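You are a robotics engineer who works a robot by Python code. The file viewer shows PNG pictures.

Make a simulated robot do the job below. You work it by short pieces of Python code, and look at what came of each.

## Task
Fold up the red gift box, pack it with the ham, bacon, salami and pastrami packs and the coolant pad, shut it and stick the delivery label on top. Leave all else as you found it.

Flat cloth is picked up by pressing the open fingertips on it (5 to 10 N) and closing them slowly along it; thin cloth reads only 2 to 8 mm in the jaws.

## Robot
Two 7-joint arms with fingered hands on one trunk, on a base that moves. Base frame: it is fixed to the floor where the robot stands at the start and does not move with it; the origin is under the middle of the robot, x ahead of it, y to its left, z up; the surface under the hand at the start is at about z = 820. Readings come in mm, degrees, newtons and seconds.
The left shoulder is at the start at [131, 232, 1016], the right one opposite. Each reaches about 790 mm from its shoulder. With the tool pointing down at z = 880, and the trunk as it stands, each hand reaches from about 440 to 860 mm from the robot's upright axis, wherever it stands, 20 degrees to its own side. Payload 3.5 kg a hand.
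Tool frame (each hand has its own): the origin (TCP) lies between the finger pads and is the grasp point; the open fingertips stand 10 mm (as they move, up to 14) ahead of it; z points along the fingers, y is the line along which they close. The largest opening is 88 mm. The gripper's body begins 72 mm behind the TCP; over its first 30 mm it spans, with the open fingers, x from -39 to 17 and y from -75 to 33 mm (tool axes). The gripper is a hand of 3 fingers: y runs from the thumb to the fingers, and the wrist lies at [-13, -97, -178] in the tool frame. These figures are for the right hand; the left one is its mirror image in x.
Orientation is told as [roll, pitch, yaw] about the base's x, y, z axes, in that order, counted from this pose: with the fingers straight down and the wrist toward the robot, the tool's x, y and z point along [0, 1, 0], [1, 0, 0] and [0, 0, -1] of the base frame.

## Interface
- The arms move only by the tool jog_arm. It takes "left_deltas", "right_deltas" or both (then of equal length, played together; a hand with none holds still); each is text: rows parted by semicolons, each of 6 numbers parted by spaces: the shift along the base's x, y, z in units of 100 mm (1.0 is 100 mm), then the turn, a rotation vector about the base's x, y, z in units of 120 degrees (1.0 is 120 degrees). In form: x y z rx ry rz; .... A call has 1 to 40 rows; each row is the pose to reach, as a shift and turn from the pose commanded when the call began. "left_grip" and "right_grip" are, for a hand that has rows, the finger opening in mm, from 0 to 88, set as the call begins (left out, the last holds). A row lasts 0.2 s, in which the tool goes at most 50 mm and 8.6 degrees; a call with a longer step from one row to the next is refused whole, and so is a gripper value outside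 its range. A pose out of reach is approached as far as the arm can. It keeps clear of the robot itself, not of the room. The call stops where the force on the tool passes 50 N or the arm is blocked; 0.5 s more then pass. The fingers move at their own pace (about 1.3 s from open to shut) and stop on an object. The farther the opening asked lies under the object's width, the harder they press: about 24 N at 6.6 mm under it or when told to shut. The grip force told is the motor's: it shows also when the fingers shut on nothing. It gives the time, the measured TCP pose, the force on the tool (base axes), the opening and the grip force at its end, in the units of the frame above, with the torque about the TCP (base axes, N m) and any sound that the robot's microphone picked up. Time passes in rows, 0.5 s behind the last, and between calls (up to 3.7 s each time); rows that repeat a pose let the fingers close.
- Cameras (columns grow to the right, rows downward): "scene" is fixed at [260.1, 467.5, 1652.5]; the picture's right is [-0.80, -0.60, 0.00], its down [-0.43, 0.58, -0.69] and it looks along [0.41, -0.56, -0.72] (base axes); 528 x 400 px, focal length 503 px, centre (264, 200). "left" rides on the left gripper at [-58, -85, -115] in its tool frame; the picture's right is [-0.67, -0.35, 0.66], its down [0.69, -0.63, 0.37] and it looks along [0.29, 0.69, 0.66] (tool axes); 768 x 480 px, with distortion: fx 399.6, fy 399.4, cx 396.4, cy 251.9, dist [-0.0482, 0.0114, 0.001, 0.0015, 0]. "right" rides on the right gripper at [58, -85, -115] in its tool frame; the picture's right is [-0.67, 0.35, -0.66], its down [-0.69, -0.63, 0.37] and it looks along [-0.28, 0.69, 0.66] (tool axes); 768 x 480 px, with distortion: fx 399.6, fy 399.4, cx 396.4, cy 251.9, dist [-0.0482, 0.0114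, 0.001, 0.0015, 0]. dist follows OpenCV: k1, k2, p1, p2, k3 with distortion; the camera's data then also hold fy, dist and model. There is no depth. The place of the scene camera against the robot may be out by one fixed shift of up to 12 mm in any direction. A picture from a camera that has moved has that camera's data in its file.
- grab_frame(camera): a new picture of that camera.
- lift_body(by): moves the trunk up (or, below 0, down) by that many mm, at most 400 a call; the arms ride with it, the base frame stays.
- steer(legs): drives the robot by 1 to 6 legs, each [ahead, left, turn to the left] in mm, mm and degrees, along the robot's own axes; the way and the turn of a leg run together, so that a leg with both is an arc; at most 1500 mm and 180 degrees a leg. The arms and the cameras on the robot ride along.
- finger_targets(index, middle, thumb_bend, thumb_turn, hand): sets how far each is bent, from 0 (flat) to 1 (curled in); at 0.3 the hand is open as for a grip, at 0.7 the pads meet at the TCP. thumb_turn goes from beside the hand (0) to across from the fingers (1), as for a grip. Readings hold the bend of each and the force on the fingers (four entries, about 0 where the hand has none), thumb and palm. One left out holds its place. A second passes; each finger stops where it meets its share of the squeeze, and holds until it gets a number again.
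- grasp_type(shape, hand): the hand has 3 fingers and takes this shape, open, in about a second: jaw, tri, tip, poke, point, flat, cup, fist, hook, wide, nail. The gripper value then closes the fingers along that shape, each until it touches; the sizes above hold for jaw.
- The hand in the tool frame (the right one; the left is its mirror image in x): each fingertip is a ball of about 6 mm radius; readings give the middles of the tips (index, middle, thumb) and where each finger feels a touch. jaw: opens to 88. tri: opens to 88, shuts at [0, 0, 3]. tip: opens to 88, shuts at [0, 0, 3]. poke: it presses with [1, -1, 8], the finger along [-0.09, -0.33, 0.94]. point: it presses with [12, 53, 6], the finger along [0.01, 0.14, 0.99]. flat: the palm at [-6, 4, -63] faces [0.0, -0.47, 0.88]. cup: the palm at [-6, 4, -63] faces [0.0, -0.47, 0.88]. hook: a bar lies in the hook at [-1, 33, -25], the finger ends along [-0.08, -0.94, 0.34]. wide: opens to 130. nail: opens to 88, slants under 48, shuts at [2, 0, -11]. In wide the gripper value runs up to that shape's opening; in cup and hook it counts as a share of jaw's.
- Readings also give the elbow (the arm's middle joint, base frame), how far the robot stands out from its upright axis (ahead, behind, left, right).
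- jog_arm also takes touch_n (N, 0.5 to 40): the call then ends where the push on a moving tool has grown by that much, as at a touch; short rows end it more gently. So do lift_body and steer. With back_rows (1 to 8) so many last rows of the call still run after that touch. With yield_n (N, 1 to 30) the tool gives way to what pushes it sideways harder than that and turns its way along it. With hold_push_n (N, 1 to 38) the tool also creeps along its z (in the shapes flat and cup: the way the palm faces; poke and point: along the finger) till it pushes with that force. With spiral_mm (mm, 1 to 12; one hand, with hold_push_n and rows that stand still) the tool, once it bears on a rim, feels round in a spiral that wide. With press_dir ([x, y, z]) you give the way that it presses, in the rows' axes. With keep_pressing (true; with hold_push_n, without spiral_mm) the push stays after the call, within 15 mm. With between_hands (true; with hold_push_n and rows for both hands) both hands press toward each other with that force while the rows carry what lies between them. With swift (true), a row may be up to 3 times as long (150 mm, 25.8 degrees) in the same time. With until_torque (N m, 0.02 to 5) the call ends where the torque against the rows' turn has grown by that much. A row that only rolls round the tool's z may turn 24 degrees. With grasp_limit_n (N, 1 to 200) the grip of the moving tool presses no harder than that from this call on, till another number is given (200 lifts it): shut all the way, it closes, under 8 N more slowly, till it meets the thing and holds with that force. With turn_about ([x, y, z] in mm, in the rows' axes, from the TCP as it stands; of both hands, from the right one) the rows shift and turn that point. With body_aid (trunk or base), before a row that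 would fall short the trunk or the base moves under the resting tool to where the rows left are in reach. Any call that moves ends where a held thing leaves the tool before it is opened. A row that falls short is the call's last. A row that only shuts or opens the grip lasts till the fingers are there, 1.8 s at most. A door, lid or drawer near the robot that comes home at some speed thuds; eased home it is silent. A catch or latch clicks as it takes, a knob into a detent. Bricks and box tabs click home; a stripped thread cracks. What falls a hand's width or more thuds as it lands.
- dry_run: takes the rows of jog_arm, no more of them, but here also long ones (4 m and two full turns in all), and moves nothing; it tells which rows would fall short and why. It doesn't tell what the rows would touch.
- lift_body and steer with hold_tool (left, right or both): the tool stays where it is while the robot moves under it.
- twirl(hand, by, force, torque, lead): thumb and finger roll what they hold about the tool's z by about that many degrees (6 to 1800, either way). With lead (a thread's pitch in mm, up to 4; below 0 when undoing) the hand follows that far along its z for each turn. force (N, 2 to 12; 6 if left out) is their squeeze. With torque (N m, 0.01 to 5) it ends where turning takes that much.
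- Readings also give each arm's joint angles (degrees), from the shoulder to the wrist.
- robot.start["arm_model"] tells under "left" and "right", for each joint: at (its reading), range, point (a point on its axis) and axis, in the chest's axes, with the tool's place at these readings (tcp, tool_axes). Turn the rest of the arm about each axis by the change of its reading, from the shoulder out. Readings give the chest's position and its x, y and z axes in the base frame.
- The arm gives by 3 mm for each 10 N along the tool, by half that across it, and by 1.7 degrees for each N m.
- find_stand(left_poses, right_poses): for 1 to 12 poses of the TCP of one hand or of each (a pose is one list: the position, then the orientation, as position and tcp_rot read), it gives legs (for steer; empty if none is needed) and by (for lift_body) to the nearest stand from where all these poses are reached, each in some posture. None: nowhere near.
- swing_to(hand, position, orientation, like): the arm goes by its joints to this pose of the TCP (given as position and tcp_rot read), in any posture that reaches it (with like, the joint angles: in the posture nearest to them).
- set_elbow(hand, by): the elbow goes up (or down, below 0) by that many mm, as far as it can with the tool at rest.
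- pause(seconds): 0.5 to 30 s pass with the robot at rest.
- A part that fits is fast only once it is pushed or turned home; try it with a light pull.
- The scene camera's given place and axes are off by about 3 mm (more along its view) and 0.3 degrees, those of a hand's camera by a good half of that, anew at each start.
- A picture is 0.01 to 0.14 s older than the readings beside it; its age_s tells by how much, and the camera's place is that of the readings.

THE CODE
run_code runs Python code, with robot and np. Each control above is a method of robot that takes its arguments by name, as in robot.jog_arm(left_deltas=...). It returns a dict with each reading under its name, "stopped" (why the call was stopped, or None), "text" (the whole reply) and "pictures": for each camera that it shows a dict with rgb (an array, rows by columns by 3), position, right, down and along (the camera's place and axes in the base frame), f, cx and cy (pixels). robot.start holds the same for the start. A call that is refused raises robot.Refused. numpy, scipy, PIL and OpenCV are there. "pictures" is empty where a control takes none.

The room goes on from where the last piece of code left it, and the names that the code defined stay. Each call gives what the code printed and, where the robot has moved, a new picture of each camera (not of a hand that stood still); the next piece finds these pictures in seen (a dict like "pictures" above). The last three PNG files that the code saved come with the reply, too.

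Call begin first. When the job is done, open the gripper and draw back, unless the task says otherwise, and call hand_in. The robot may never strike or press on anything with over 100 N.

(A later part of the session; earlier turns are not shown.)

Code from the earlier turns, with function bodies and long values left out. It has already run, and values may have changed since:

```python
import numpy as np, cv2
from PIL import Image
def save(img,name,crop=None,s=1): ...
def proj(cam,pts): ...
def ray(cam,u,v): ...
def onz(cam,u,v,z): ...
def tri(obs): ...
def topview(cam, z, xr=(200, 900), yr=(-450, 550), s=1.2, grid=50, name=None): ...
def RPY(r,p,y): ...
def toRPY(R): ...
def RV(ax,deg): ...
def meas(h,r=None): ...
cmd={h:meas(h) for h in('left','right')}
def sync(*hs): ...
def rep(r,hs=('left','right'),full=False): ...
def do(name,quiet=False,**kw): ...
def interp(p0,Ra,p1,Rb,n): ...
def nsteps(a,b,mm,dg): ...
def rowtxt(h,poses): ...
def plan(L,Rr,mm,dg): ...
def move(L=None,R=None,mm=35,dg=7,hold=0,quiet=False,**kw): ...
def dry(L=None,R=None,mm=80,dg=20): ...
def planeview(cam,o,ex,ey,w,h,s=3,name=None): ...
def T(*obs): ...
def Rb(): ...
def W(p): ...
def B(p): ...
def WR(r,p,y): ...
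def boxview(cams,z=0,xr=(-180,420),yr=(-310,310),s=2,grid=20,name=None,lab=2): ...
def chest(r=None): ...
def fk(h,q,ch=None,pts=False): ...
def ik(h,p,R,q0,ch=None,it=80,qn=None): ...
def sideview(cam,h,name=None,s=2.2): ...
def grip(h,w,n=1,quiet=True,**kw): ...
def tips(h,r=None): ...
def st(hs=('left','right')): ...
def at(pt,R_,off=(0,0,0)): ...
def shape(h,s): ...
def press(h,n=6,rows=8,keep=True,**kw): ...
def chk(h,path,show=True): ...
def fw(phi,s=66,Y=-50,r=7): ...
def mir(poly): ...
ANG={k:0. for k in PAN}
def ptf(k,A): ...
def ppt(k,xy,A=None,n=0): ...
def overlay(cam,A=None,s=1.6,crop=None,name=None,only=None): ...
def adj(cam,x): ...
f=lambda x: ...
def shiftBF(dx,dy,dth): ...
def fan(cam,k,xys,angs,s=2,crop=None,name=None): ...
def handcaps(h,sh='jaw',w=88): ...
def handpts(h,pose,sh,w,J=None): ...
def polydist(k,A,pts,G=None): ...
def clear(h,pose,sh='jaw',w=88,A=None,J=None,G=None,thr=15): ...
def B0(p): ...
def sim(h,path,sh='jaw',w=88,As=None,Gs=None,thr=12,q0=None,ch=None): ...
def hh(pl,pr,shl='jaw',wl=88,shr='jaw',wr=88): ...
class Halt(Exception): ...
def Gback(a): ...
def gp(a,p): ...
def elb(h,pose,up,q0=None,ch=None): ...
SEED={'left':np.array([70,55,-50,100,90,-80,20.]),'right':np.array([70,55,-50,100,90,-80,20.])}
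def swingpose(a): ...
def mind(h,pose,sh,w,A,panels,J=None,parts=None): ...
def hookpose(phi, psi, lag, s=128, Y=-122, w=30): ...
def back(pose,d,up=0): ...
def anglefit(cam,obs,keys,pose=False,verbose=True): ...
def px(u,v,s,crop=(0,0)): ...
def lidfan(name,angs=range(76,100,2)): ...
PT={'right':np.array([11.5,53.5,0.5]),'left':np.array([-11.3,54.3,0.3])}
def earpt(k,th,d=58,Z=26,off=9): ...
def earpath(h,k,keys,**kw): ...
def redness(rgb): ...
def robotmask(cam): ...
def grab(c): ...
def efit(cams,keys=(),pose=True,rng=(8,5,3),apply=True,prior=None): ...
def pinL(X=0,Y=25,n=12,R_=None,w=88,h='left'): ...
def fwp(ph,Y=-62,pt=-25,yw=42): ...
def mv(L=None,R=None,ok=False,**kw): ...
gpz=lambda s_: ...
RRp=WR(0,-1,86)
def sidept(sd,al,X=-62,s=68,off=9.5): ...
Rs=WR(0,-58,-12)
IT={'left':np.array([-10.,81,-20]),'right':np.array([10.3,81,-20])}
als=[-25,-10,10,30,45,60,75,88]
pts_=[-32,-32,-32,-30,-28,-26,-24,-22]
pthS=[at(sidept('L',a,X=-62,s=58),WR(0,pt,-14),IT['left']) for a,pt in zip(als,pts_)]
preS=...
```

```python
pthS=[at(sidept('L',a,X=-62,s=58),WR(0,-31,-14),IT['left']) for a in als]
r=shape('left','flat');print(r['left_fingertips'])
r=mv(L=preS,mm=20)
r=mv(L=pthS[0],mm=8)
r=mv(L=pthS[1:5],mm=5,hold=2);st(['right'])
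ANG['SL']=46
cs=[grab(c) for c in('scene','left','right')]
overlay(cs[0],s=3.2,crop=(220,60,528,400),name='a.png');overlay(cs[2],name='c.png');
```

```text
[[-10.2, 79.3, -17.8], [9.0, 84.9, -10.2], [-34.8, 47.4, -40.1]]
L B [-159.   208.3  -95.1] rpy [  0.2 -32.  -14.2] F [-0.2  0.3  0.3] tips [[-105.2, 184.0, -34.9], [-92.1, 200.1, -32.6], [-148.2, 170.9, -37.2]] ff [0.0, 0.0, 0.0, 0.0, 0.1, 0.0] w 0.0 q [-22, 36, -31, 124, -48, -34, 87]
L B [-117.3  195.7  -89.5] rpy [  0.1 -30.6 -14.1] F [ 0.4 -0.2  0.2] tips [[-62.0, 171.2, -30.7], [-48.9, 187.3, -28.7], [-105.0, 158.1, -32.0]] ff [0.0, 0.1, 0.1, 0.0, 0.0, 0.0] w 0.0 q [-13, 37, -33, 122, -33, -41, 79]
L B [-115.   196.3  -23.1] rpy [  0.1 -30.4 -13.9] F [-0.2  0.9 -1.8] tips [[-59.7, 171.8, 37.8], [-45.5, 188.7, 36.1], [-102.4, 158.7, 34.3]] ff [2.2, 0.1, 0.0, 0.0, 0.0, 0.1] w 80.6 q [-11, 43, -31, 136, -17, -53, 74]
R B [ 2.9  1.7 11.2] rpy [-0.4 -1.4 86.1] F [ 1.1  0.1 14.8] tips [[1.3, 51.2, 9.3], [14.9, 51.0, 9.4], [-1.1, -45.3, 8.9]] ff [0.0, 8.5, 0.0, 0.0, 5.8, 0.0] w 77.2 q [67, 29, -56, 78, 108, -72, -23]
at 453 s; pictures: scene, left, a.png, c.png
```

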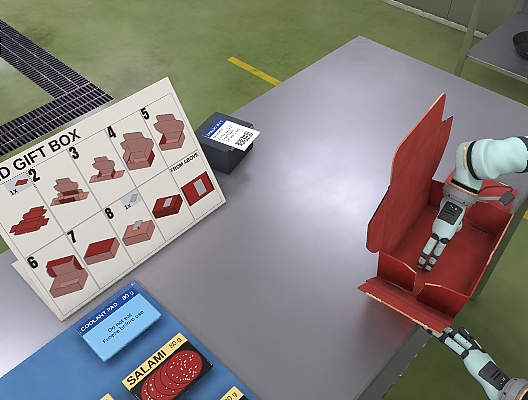

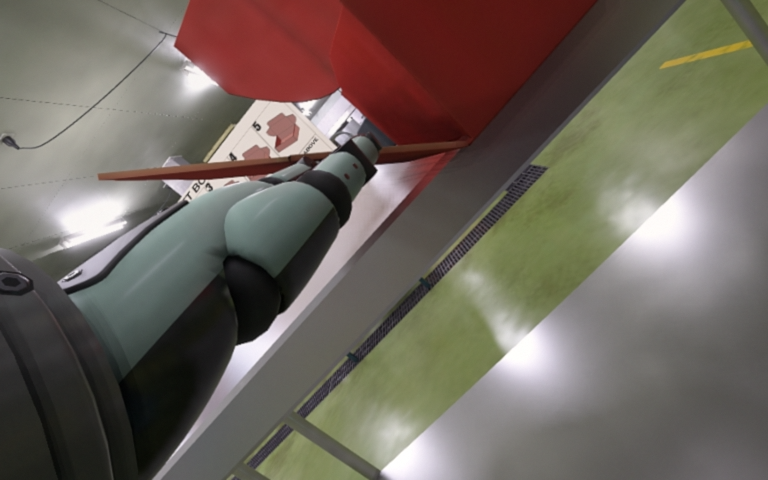

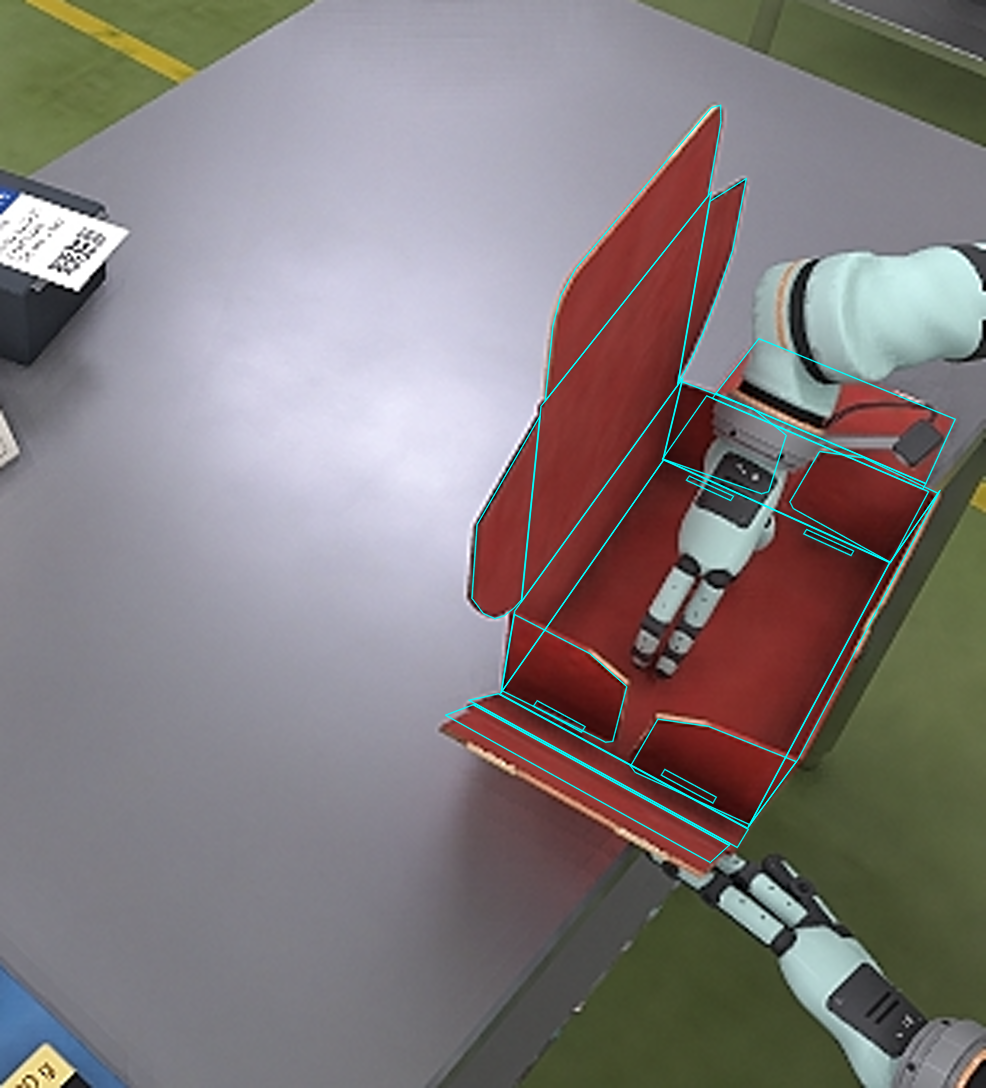

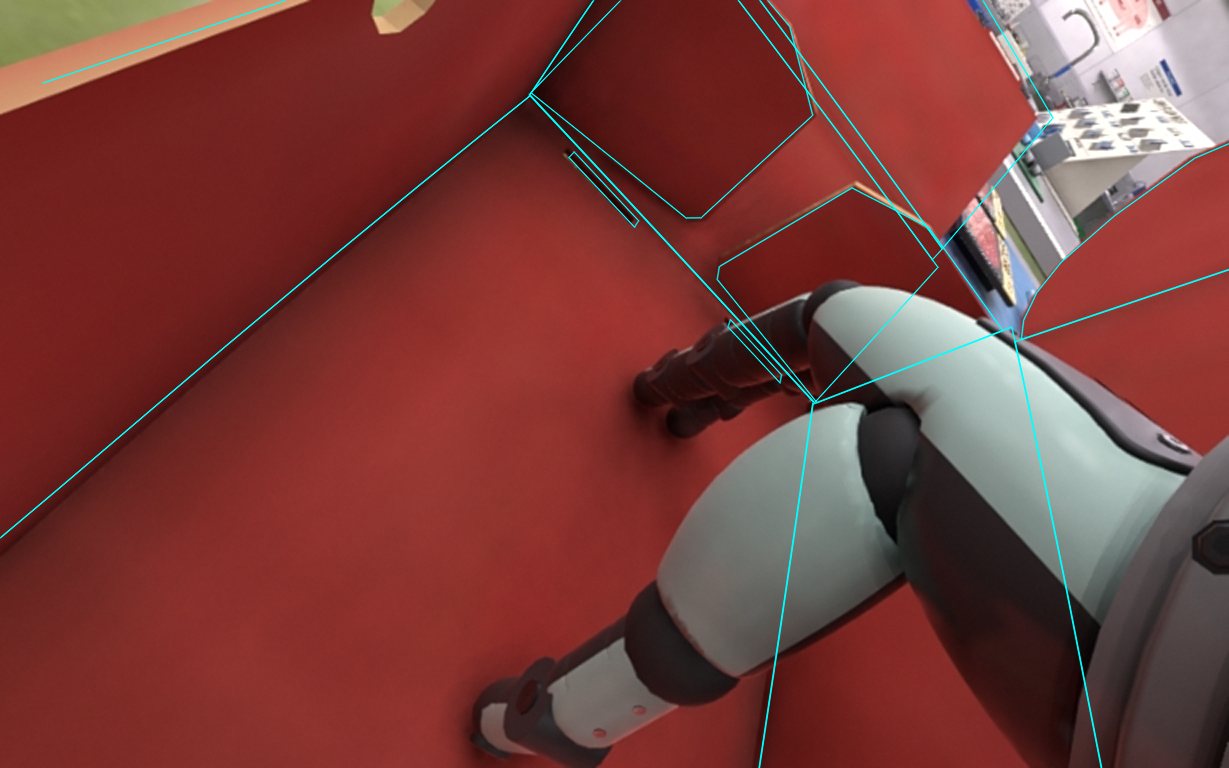

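```python
r=mv(L=pthS[5:7],mm=4,hold=1)
r=mv(L=pthS[7],mm=3,hold=6);st(['right'])
ANG.update(SL=86,FL=88,KL=90)
cs=[grab(c) for c in('scene','left','right')]
overlay(cs[0],s=3.2,crop=(220,60,528,400),name='a.png');overlay(cs[2],name='c.png');
```

```text
L B [-116.1  173.9   -3.8] rpy [  0.1 -30.9 -13.6] F [ 0.3  1.5 -0.4] tips [[-61.8, 151.1, 53.3], [-47.1, 166.8, 56.0], [-103.8, 136.5, 53.8]] ff [2.0, 0.0, 0.0, 0.0, 0.0, 0.0] w 0.1 q [-8, 40, -34, 139, -14, -60, 72]
L B [-115.4  160.7    1.6] rpy [  0.1 -31.  -13.8] F [-0.1  2.2  0.1] tips [[-61.6, 137.7, 61.5], [-46.5, 153.4, 61.5], [-103.3, 123.2, 59.2]] ff [1.3, 0.0, 0.0, 0.0, 0.1, 0.0] w 80.6 q [-6, 37, -35, 139, -13, -63, 71]
R B [ 2.8  1.7 11.2] rpy [-0.3 -1.5 86.1] F [ 0.5 -1.1 14.2] tips [[1.2, 51.2, 9.4], [14.8, 51.0, 9.5], [-1.6, -45.1, 8.8]] ff [0.1, 8.7, 0.0, 0.1, 5.3, 0.1] w 77.2 q [67, 29, -56, 77, 108, -72, -24]
at 460 s; pictures: scene, left, a.png, c.png
```

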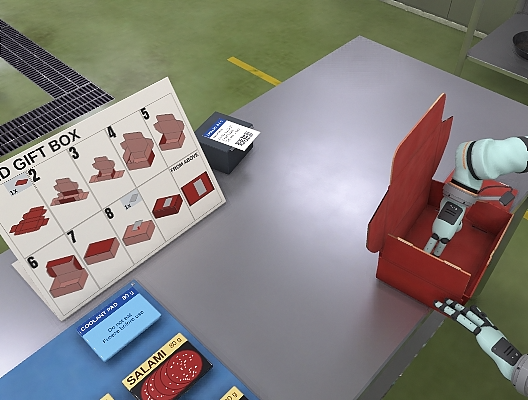

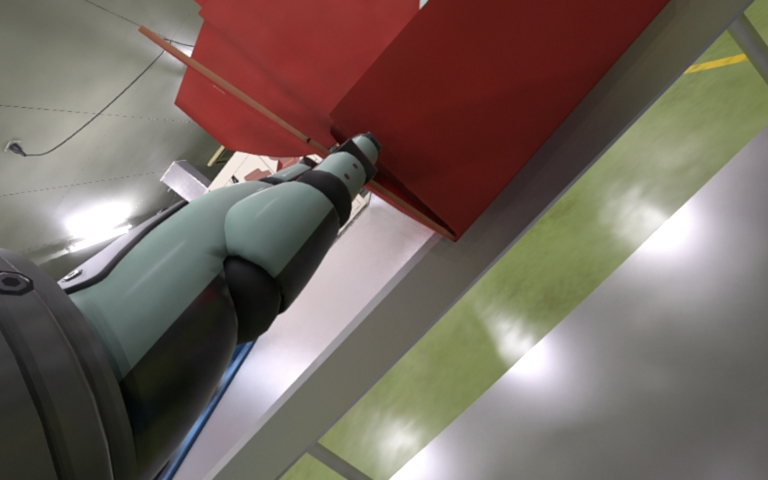

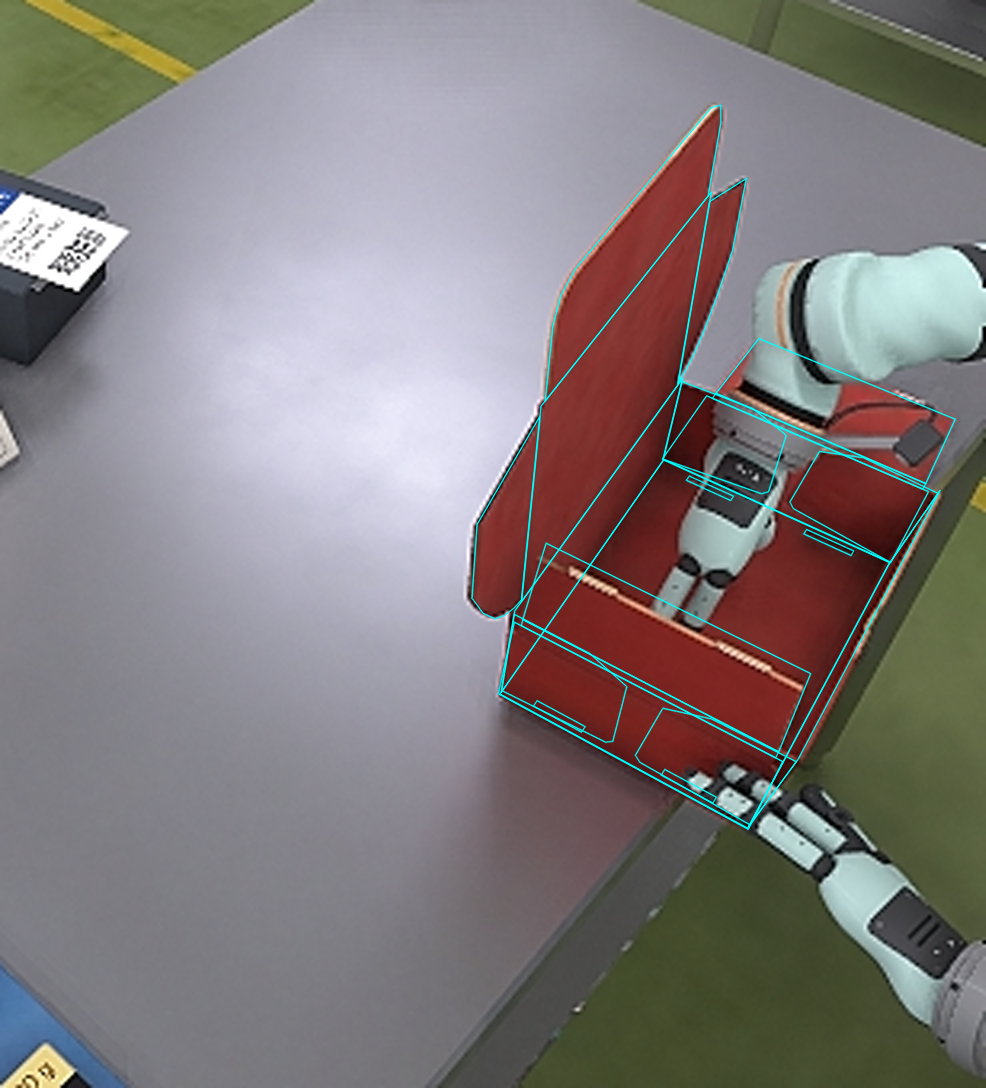

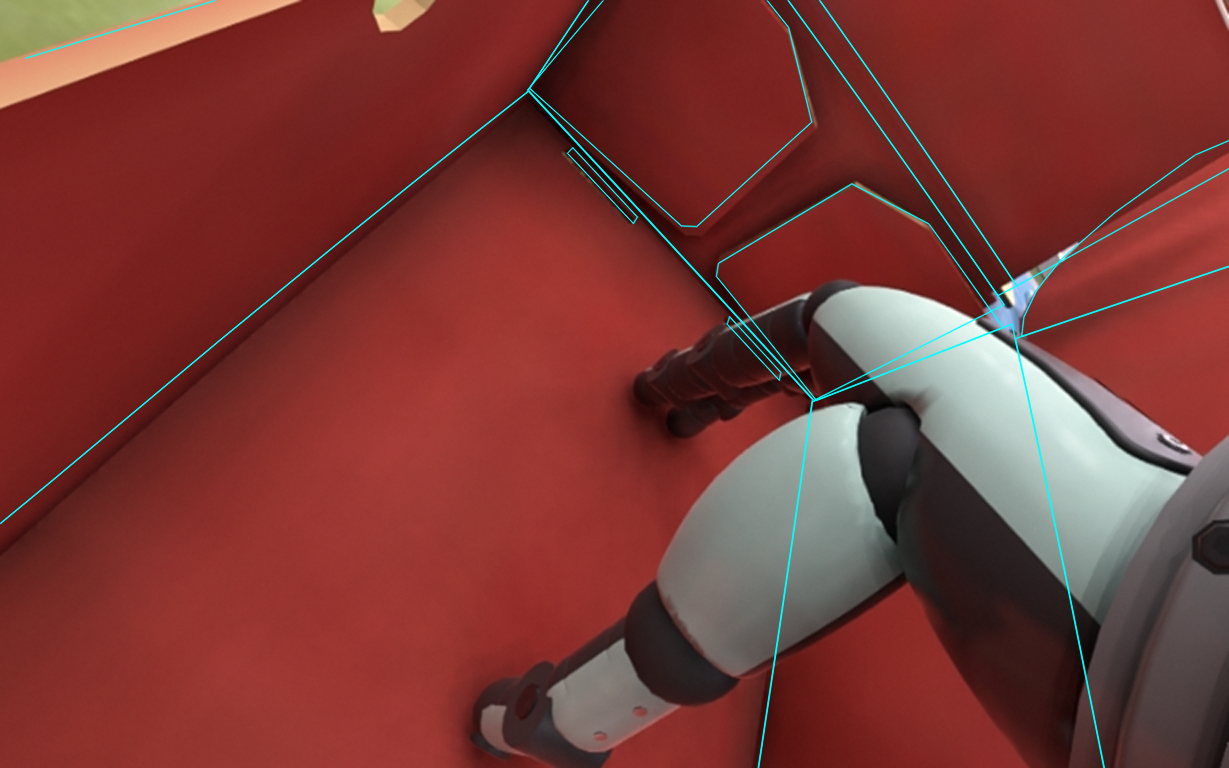

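```python
p,R_=cmd['left']
r=mv(L=(p+Rb()@[0,-6,0],R_),mm=2,hold=12)
r=mv(L=[pthS[6],pthS[5],pthS[4]],mm=6)
p,R_=cmd['left']
r=mv(L=(p+Rb()@[-35,35,10],R_),mm=12)
ANG['SL']=55;ANG['FL']=84
cs=[grab(c) for c in('scene','right')];efit(cs,['SL','K','lid'],rng=(10,6,3))
overlay(cs[0],s=3.2,crop=(220,60,528,400),name='a.png')
def rollA(sd,al,a): return dict(ANG,**{'S'+sd:al,'T'+sd:a/2,'I'+sd:a/2})
def rollpose(sd,al,a,pt,s=55,w=88,X=0,off=9.5,yaw=88):
    sg=1 if sd=='L' else -1
    tip=ppt('I'+sd,(X,sg*(210+s)),rollA(sd,al,a),n=-off)
    return at(tip,WR(0,pt,-sg*yaw),(0,w/2+6,3))
keysR=[(45,0,-35),(58,4,-32),(72,14,-25),(88,26,-15),(90,50,-10),(90,75,-5),(90,100,0),(90,120,0),(90,135,0)]
pthR=[rollpose('L',*k) for k in keysR]
q=sim('left',pthR,As=[rollA('L',max(k[0],ANG['SL']),k[1]) for k in keysR],q0=SEED['left'],thr=12)
print([hh(p,at((5,-50,11),RRp),wr=60) for p in pthR])
```

```text
L B [-115.6  154.     0.5] rpy [  0.1 -31.  -13.9] F [-0.9  0.7 -0.1] tips [[-61.0, 130.4, 60.0], [-46.7, 146.6, 60.4], [-103.6, 116.5, 58.1]] ff [1.3, 0.0, 0.0, 0.0, 0.0, 0.0] w 0.3 q [-6, 36, -36, 139, -14, -64, 70]
L B [-116.9  196.3  -21.5] rpy [  0.3 -30.9 -13.9] F [ 1.6 -0.3  0.6] tips [[-62.2, 172.7, 37.8], [-47.9, 188.8, 38.3], [-104.7, 158.7, 36.0]] ff [0.0, 0.0, 0.0, 0.0, 0.0, 0.0] w 80.6 q [-11, 43, -31, 136, -18, -53, 75]
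L B [-150.9  233.1  -11.7] rpy [  0.3 -30.9 -14.1] F [-0.2  0.1 -1.3] tips [[-95.7, 209.0, 47.0], [-82.0, 225.5, 48.1], [-138.9, 195.5, 45.8]] ff [0.0, 0.0, 0.0, 0.0, 0.0, 0.0] w 0.2 q [-22, 49, -26, 141, -23, -47, 79]
fit {'SL': 55.3, 'K': 84.5, 'lid': -0.2} pose [-1.4  0.2 -0.3] rms 0.64 {'floor': 13, 'F': 46, 'K': 4, 'FL': 16, 'FR': 3, 'KL': 7, 'KR': 1, 'lid': 6, 'tuck': 47, 'DL': 29, 'DR': 21, 'SL': 28, 'TL': 20, 'IL': 18, 'SR': 2}
[ -1. 273.  69.] [ 29  62 -19  80 162 -87 -62]  
[ -2. 248.  95.] [ 31  64 -21  87 157 -81 -56]  index-IL:0 middle-IL:1
[ -2. 210. 120.] [ 39  67 -26  95 147 -74 -46]  index-IL:0 middle-IL:1
[ -2. 161. 132.] [ 52  66 -37 101 134 -71 -31]  index-IL:1 middle-IL:1
[ -2. 135. 124.] [ 57  63 -43 101 128 -71 -23]  index-IL:1 middle-IL:1
[ -2. 120. 109.] [ 61  60 -48 101 122 -72 -18]  index-IL:1 middle-IL:1
[ -2. 114.  88.] [ 64  58 -52 100 118 -73 -14]  index-IL:1 middle-IL:1
[ -2. 116.  68.] [ 61  57 -52  99 116 -72 -16]  index-IL:1 middle-IL:1
[ -2. 123.  55.] [ 59  57 -52  99 115 -71 -18]  middle-IL:0 index-IL:1
[(232, 'index', 'index'), (213, 'index', 'index'), (179, 'index', 'palm'), (132, 'index', 'palm'), (103, 'index', 'palm'), (81, 'index', 'palm'), (70, 'index', 'index'), (66, 'index', 'index'), (69, 'index', 'index')]
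at 470 s; pictures: scene, left, a.png
```

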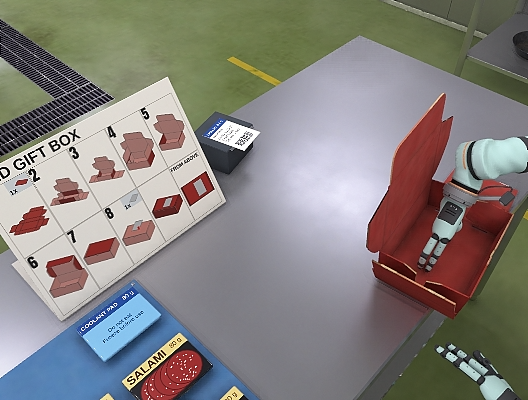

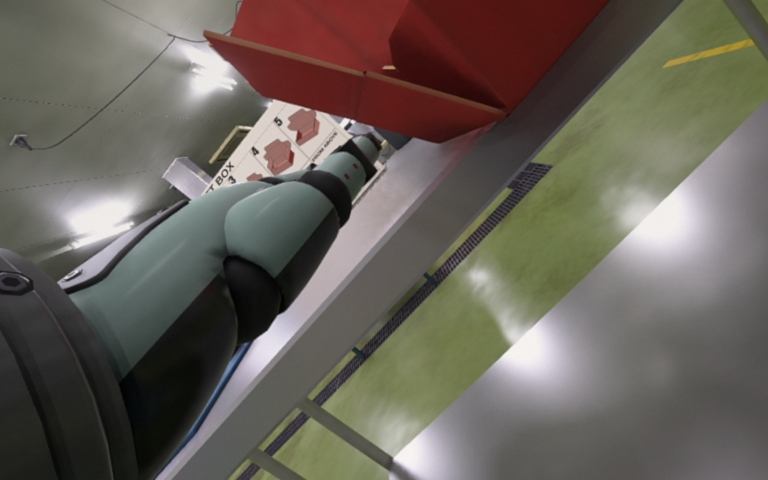

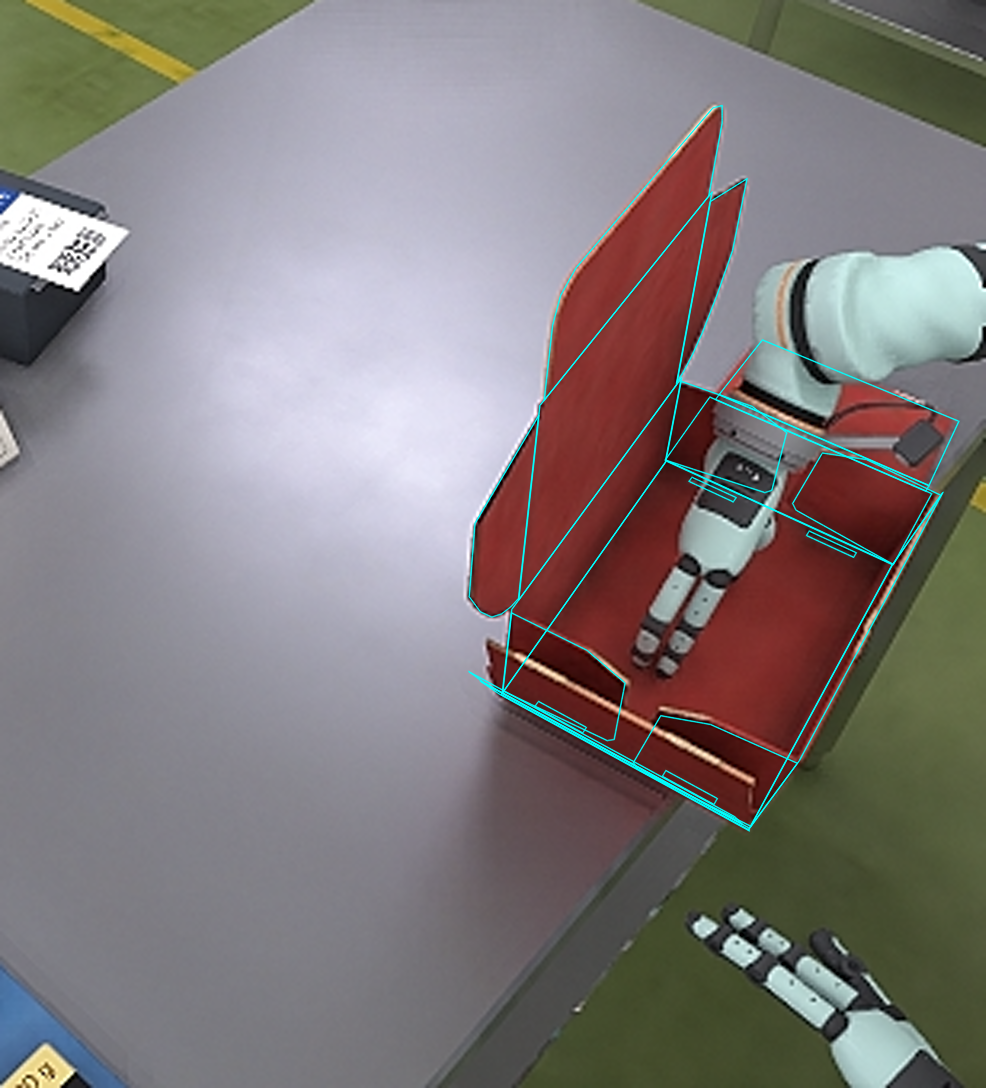

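```python
ANG['SL']=62.5;ANG['K']=86;ANG['lid']=-2
sync('right');p,R_=cmd['right']
r=mv(R=[(p+[0,0,22],R_),at((5,-40,30),RRp)],mm=12)
r=mv(R=at((5,-40,26),RRp),right_grip=70,hold=2)
pinL(5,-40,14,RRp,w=70,h='right')
keysR=[(48,0,-30),(63,2,-28),(75,14,-22),(88,26,-15),(90,50,-10),(90,75,-5),(90,100,0),(90,120,0),(90,135,0)]
pthR=[rollpose('L',*k,yaw=86) for k in keysR]
pre=[at((-140,290,30),WR(0,-22,-30)),at((-80,320,70),WR(0,-15,-60)),at((-5,300,80),WR(0,-25,-84))]
sim('left',pre+pthR,As=[ANG]*3+[rollA('L',max(k[0],ANG['SL']),k[1]) for k in keysR],thr=12);dry(L=pre+pthR[:3])
```

```text
R B [  6.9 -39.8  21.8] rpy [ 0.2 -0.7 86.4] F [-0.3 -0.1 -0.1] tips [[5.1, 9.6, 19.3], [18.7, 9.5, 19.3], [4.6, -89.4, 20.1]] ff [0.1, 0.0, 0.1, 0.0, 0.0, 0.0] w 81.4 q [66, 34, -55, 80, 112, -76, -24]
R B [  2.6 -40.5  25.3] rpy [ 0.2 -0.7 86.4] F [ 0.7 -0.1  0.7] tips [[-0.1, -0.3, 21.9], [14.2, -0.2, 23.0], [0.2, -78.8, 21.8]] ff [0.0, 0.0, 0.0, 0.1, 0.0, 0.0] w 68.5 q [66, 35, -55, 82, 112, -76, -23]
R B [  2.6 -40.5  25.3] rpy [ 0.2 -0.7 86.4] F [-0.  -0.3  0. ] tips [[0.2, 0.6, 23.8], [14.2, -0.2, 23.0], [-0.6, -82.7, 22.4]] ff [0.1, 0.1, 0.0, 0.1, 0.1, 0.0] w 69.3 q [66, 35, -55, 82, 112, -76, -23]
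["stopped in row 6 (right hand): the force on the tool changed by as much as was asked; the commanded pose now lies on the row's line, as far along as the tool got"]
R B [  5.8 -40.4  12.2] rpy [ 0.2 -0.7 86.4] F [-0.6  0.   0. ] tips [[3.4, 0.7, 10.7], [17.4, -0.1, 9.9], [2.6, -82.6, 9.3]] ff [0.0, 0.1, 0.0, 0.1, 0.1, 0.0] w 69.3 q [65, 34, -55, 80, 111, -75, -25]
R B [  5.  -39.5  11.5] rpy [-0.3 -0.7 86.3] F [-1.5 -0.9 14.1] tips [[2.7, 1.6, 10.0], [16.7, 0.8, 9.2], [1.7, -82.7, 8.9]] ff [0.0, 9.0, 0.0, 0.1, 5.2, 0.0] w 68.2 q [65, 34, -55, 80, 110, -74, -25]
[-140.  290.   30.] [-29  84  -6 141  -3 -26  82]  
[-80. 320.  70.] [  4 104 -25 119 -31  25  91]  
[ -5. 300.  80.] [ 34  78 -35  88 -55  72  72]  
[ -3. 270.  78.] [ 35  74 -35  87 -54  73  70]  
[ -3. 241. 104.] [ 39  75 -36  93 -56  67  80]  index-IL:0 middle-IL:1
[ -3. 204. 124.] [ 48  75 -42  99 -63  62  96]  index-IL:0 middle-IL:1
[ -3. 161. 132.] [ 59  72 -50 103 -74  60 112]  index-IL:0 middle-IL:1
[ -3. 135. 124.] [ 65  69 -55 104 -82  60 121]  index-IL:0 middle-IL:1
[ -3. 120. 109.] [ 69  65 -60 103 -89  61 127]  index-IL:1 middle-IL:1
[ -3. 114.  88.] [ 72  63 -64 102 -94  62 130]  index-IL:1 middle-IL:1
[ -3. 116.  68.] [ 70  62 -65 101 -95  60 130]  middle-IL:0 index-IL:1
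[ -3. 123.  55.] [ 68  62 -65 101 -95  59 128]  middle-IL:0 index-IL:1
every row is in reach
left fingertips at the last pose, as now bent (base frame): [[346.0, -114.0, 993.0], [366.0, -121.0, 992.0], [319.0, -77.0, 998.0]]
at 479 s; pictures: scene, right
```

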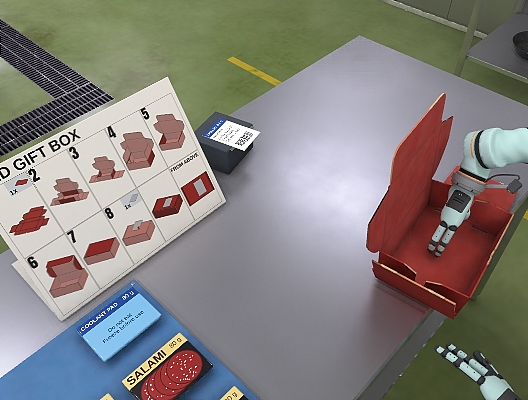

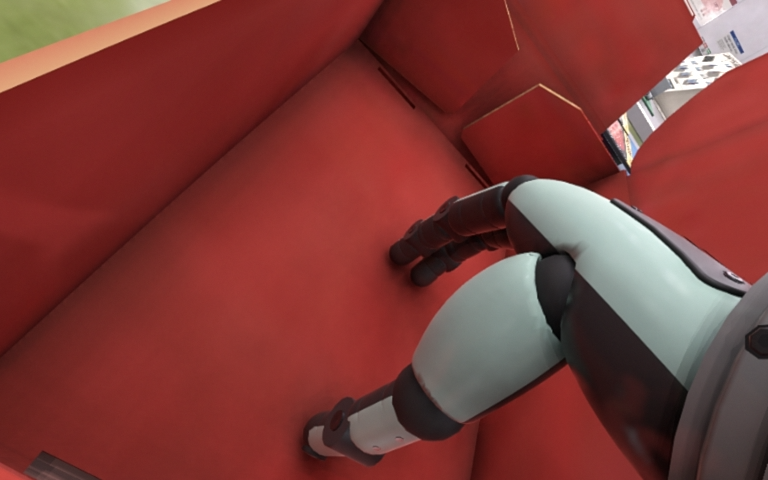

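```python
shape('left','jaw')
pre=[at((-135,280,15),WR(0,-5,-20)),at((-90,310,70),WR(0,5,-45)),at((-20,305,90),WR(0,0,-75)),at((-5,300,80),WR(0,-25,-84))]
q=sim('left',pre+pthR[:2],thr=12);dry(L=pre+pthR[:3])
assert q[4]>0
r=mv(L=pre[:3],mm=25,left_grip=88)
r=mv(L=[pre[3],pthR[0]],mm=15)
```

```text
[-135.  280.   15.] [ -5  81 -19 144  39 -60  74]  
[-90. 310.  70.] [ 20 100 -29 129  95 -44  17]  
[-20. 305.  90.] [ 36  82 -30 104 130 -71 -29]  
[ -5. 300.  80.] [ 28  71 -21  87 156 -80 -58]  
[ -3. 270.  78.] [ 29  66 -21  87 157 -80 -59]  
[ -3. 241. 104.] [ 33  68 -23  93 152 -74 -53]  index-IL:-4 middle-IL:-3
left hand would fall short: row 1, 2, 3 (row 1: joint 4 at its end (1 is at the shoulder); short by 13.0 mm and 6.0 degrees; another posture of the arm reaches the last pose; with body_aid the robot looks for a place from which the rows are in reach)
left fingertips at the last pose, as now bent (base frame): [[350.0, -93.0, 961.0], [364.0, -93.0, 960.0], [344.0, -1.0, 924.0]]
['left hand out of reach, approached as far as the arm can: row 2 (row 2: joint 4 at its end (1 is at the shoulder); short by 12.0 mm and 5.0 degrees)']
L B [-145.6  245.4   -4.6] rpy [  0.3 -23.4 -15.6] F [ 0.4 -0.5 -0.4] tips [[-101.7, 228.0, 13.1], [-98.1, 241.4, 12.1], [-189.9, 258.0, -25.6]] ff [0.1, 0.0, 0.0, 0.0, 0.1, 0.1] w 83.6 q [-22, 48, -16, 144, 4, -51, 60]
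Traceback (most recent call last):
  File "code72", line 6, in <module>
    r=mv(L=pre[:3],mm=25,left_grip=88)
  File "code59", line 13, in mv
    if not ok and 'touch_n' not in kw and bad: raise Halt(str(r['stopped']))
                                               ^^^^^^^^^^^^^^^^^^^^^^^^^^^^^
Halt: None
at 481 s; pictures: scene, right, left
```

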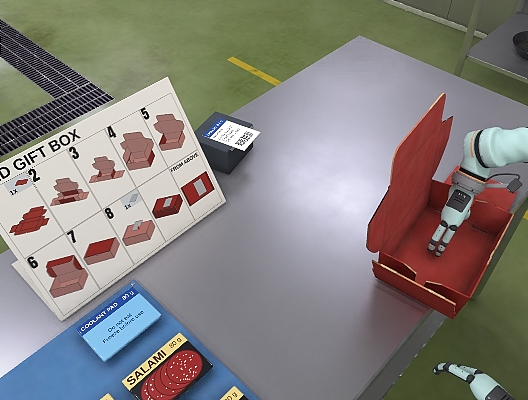

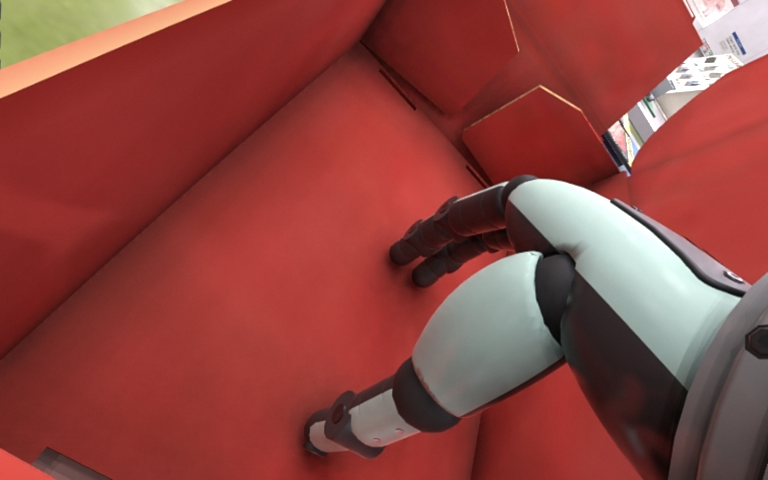

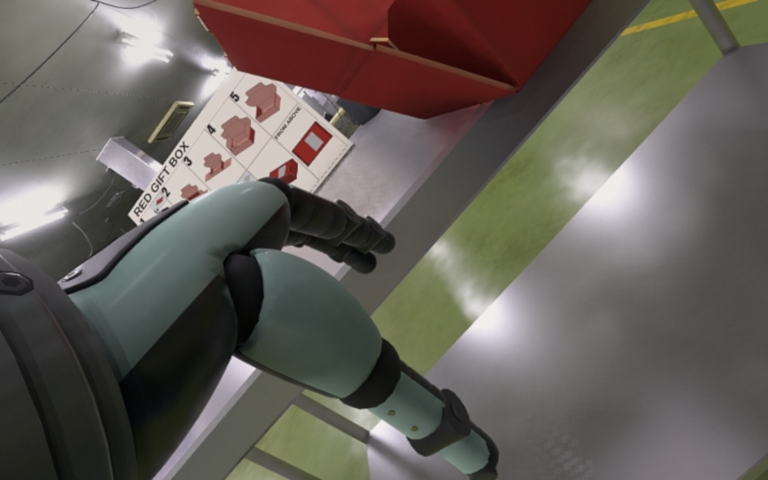

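```python
pre=[at((-100,272,8),WR(0,-18,-22)),at((-70,300,45),WR(0,0,-40)),at((-20,305,90),WR(0,0,-75)),at((-5,300,80),WR(0,-25,-84))]
q=sim('left',pre+pthR[:2],thr=12);d_=dry(L=pre+pthR[:3])
assert q[4]>0 and 'every row' in d_['text']
r=mv(L=pre[:3],mm=25,left_grip=88)
r=mv(L=[pre[3],pthR[0]],mm=15)
```

```text
[-100.  272.    8.] [-11  65 -13 138  27 -48  59]  
[-70. 300.  45.] [ 20  94 -32 127  80 -40  27]  
[-20. 305.  90.] [ 38  84 -34 105 131 -68 -30]  
[ -5. 300.  80.] [ 29  73 -24  88 158 -77 -60]  
[ -3. 270.  78.] [ 30  68 -25  87 159 -78 -62]  
[ -3. 241. 104.] [ 34  70 -27  93 155 -72 -56]  index-IL:-4 middle-IL:-3
every row is in reach
left fingertips at the last pose, as now bent (base frame): [[348.0, -93.0, 960.0], [362.0, -92.0, 959.0], [347.0, 1.0, 924.0]]
L B [-21.9 304.2  89.8] rpy [  0.3   0.  -75.5] F [ 0.7 -0.2  0. ] tips [[-14.1, 254.4, 87.4], [-0.8, 258.4, 86.5], [-34.3, 353.2, 88.8]] ff [0.0, 0.0, 0.1, 0.1, 0.0, 0.0] w 83.6 q [36, 84, -31, 106, 131, -68, -30]
L B [ -4.7 270.4  76.3] rpy [  0.4 -30.2 -86.1] F [ 0.4 -1.   0.1] tips [[-6.5, 225.6, 99.4], [7.2, 226.6, 98.5], [-7.4, 313.5, 50.0]] ff [0.0, 0.1, 0.0, 0.1, 0.1, 0.0] w 83.6 q [26, 64, -15, 88, 154, -82, -56]
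at 485 s; pictures: scene, left
```

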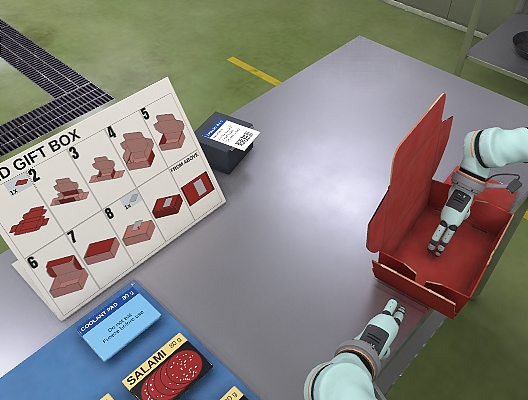

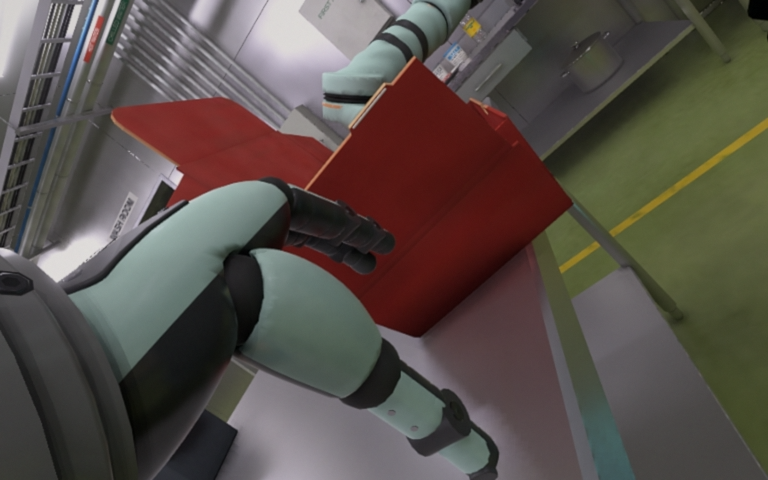

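```python
r=mv(L=pthR[1:4],mm=5,dg=3,hold=1)
ANG.update(SL=88,TL=13,IL=13,FL=90)
a=overlay(grab('scene'),s=3,crop=(330,80,528,380))
r=mv(L=pthR[4:6],mm=4,dg=3,hold=1);st(['right'])
ANG.update(SL=90,TL=37.5,IL=37.5)
b=overlay(grab('scene'),s=3,crop=(330,80,528,380))
Image.fromarray(np.hstack([a,b])).save('a.png')
overlay(grab('left'),name='b.png');overlay(grab('right'),name='c.png');
```

```text
L B [ -4.9 162.5 130.5] rpy [  0.2 -15.  -86. ] F [0.1 0.8 0.8] tips [[-7.6, 116.9, 140.4], [7.7, 115.2, 140.1], [-8.1, 211.0, 116.4]] ff [0.0, 0.8, 0.0, 0.0, 0.0, 0.1] w 81.4 q [47, 65, -31, 104, 130, -72, -26]
L B [ -5.7 119.4 107.7] rpy [  0.1  -5.1 -86. ] F [-0.2  1.3  2. ] tips [[-7.1, 70.2, 109.8], [6.5, 68.8, 109.4], [-9.0, 169.6, 102.2]] ff [0.0, 1.7, 0.1, 0.0, 0.0, 0.0] w 85.5 q [57, 60, -42, 105, 118, -74, -13]
R B [  5.7 -39.3  11.6] rpy [-0.2 -0.7 86.1] F [ 0.8 -0.9 13.5] tips [[3.6, 1.8, 10.1], [17.4, 1.1, 9.5], [3.4, -79.7, 8.1]] ff [0.0, 7.6, 0.0, 0.1, 6.7, 0.1] w 70.3 q [65, 34, -55, 81, 110, -74, -25]
at 495 s; pictures: scene, left, a.png, b.png, c.png
```

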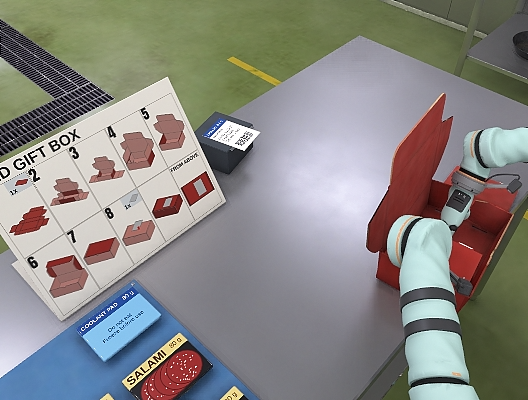

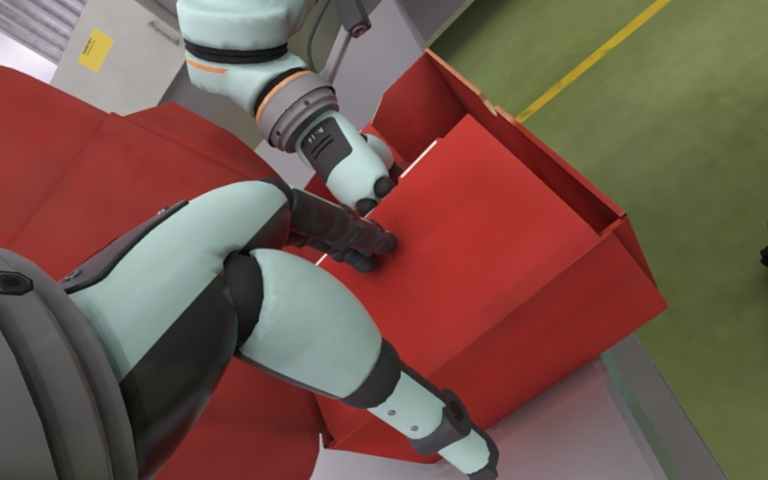

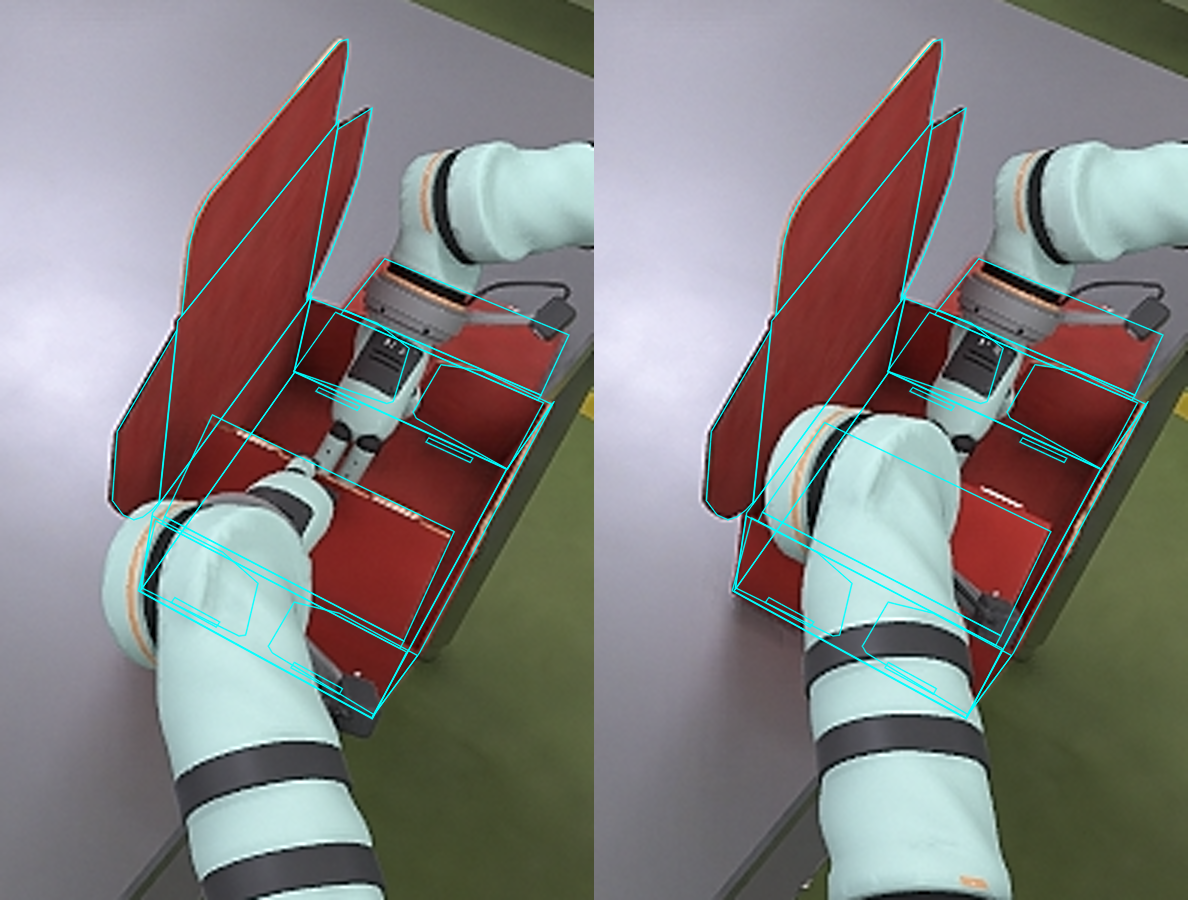

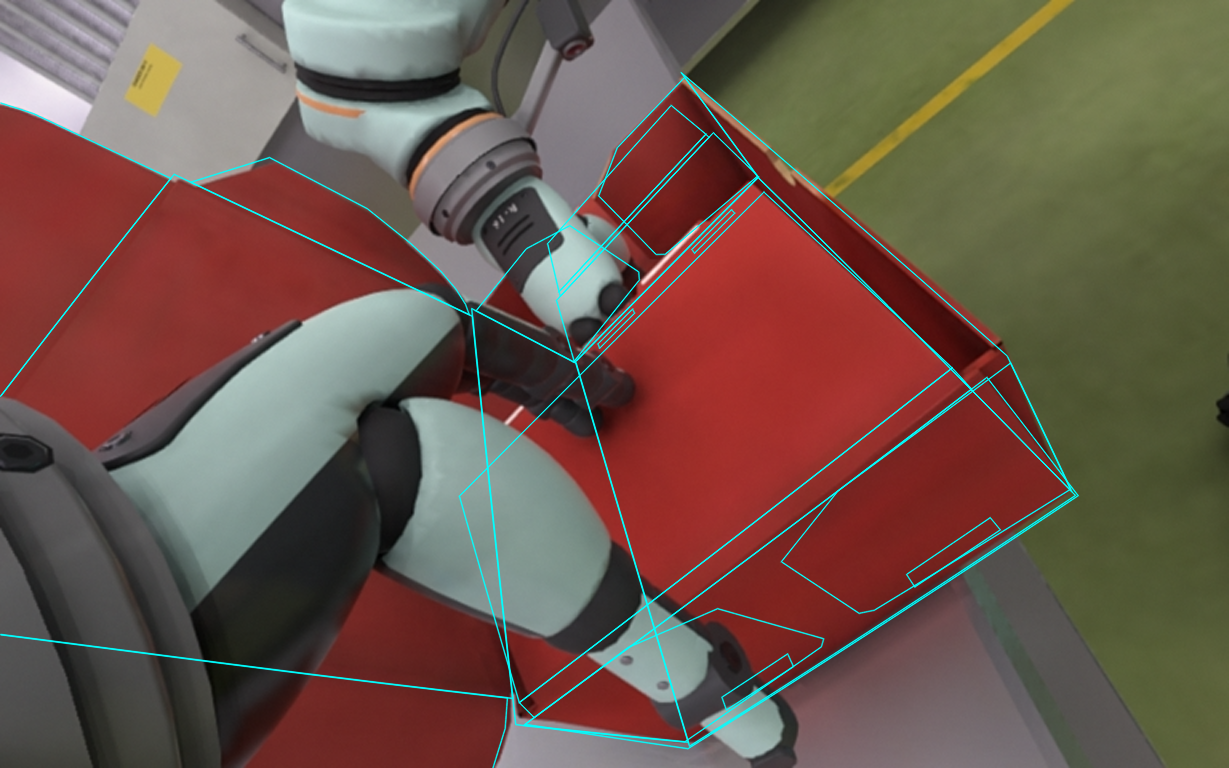

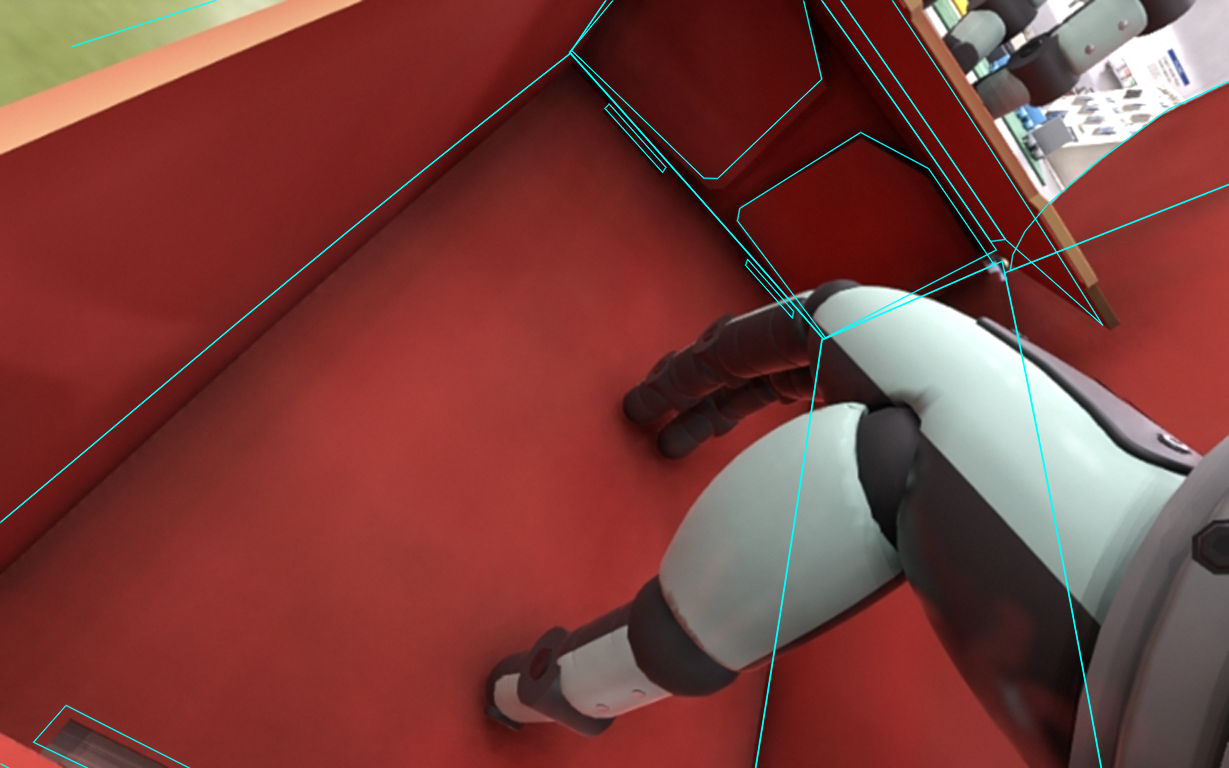

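```python
r=mv(L=pthR[6:],mm=4,dg=3,hold=1);st(['right'])
ANG.update(SL=90,TL=67.5,IL=67.5)
overlay(grab('left'),name='b.png');overlay(grab('right'),name='c.png');
ks=[(135,88),(145,68),(155,50),(165,32),(173,18),(180,7)]
for a,w in ks:
    ps=rollpose('L',90,a,0,w=w,yaw=86,s=56);print(a,w,B(ps[0]),clear('left',ps,'jaw',w,rollA('L',90,a),thr=10))
```

```text
L B [ -5.1 122.7  55.1] rpy [  0.1  -0.1 -86.3] F [ 1.7 -0.   2.2] tips [[-7.3, 72.5, 53.6], [7.4, 73.6, 51.6], [-8.2, 173.2, 54.0]] ff [0.0, 2.1, 0.0, 0.0, 0.1, 0.0] w 84.2 q [55, 56, -46, 102, 111, -74, -13]
R B [  5.9 -39.3  11.6] rpy [-0.2 -0.7 86.1] F [ 1.  -0.1 14.3] tips [[3.8, 1.8, 10.1], [17.6, 1.1, 9.5], [3.6, -79.7, 8.1]] ff [0.0, 7.3, 0.1, 0.0, 7.0, 0.1] w 70.6 q [65, 34, -55, 81, 110, -74, -25]
135 88 [ -3.5 122.1  54.1] middle-IL:0 index-IL:1
145 68 [ -2.8 118.3  46. ] middle-IL:0 index-IL:1
155 50 [ -2.2 116.8  39.2] middle-IL:0 index-IL:1 thumb-SL:7 thumb-TL:8
165 32 [ -1.5 116.3  33.7] middle-IL:0 index-IL:1 thumb-SL:4 thumb-TL:5 thumb-FL:8
173 18 [ -1.  116.7  30.5] thumb-SL:-2 middle-IL:0 index-IL:1 thumb-TL:2 thumb-FL:3 thumb-KL:6 thumb-IL:10
180 7 [ -0.7 118.   28.5] thumb-SL:-6 middle-IL:0 thumb-FL:0 index-IL:1 thumb-TL:1 thumb-IL:3 thumb-KL:3 middle-KL:7 index-FL:8 middle-SL:9
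at 499 s; pictures: scene, left, b.png, c.png
```

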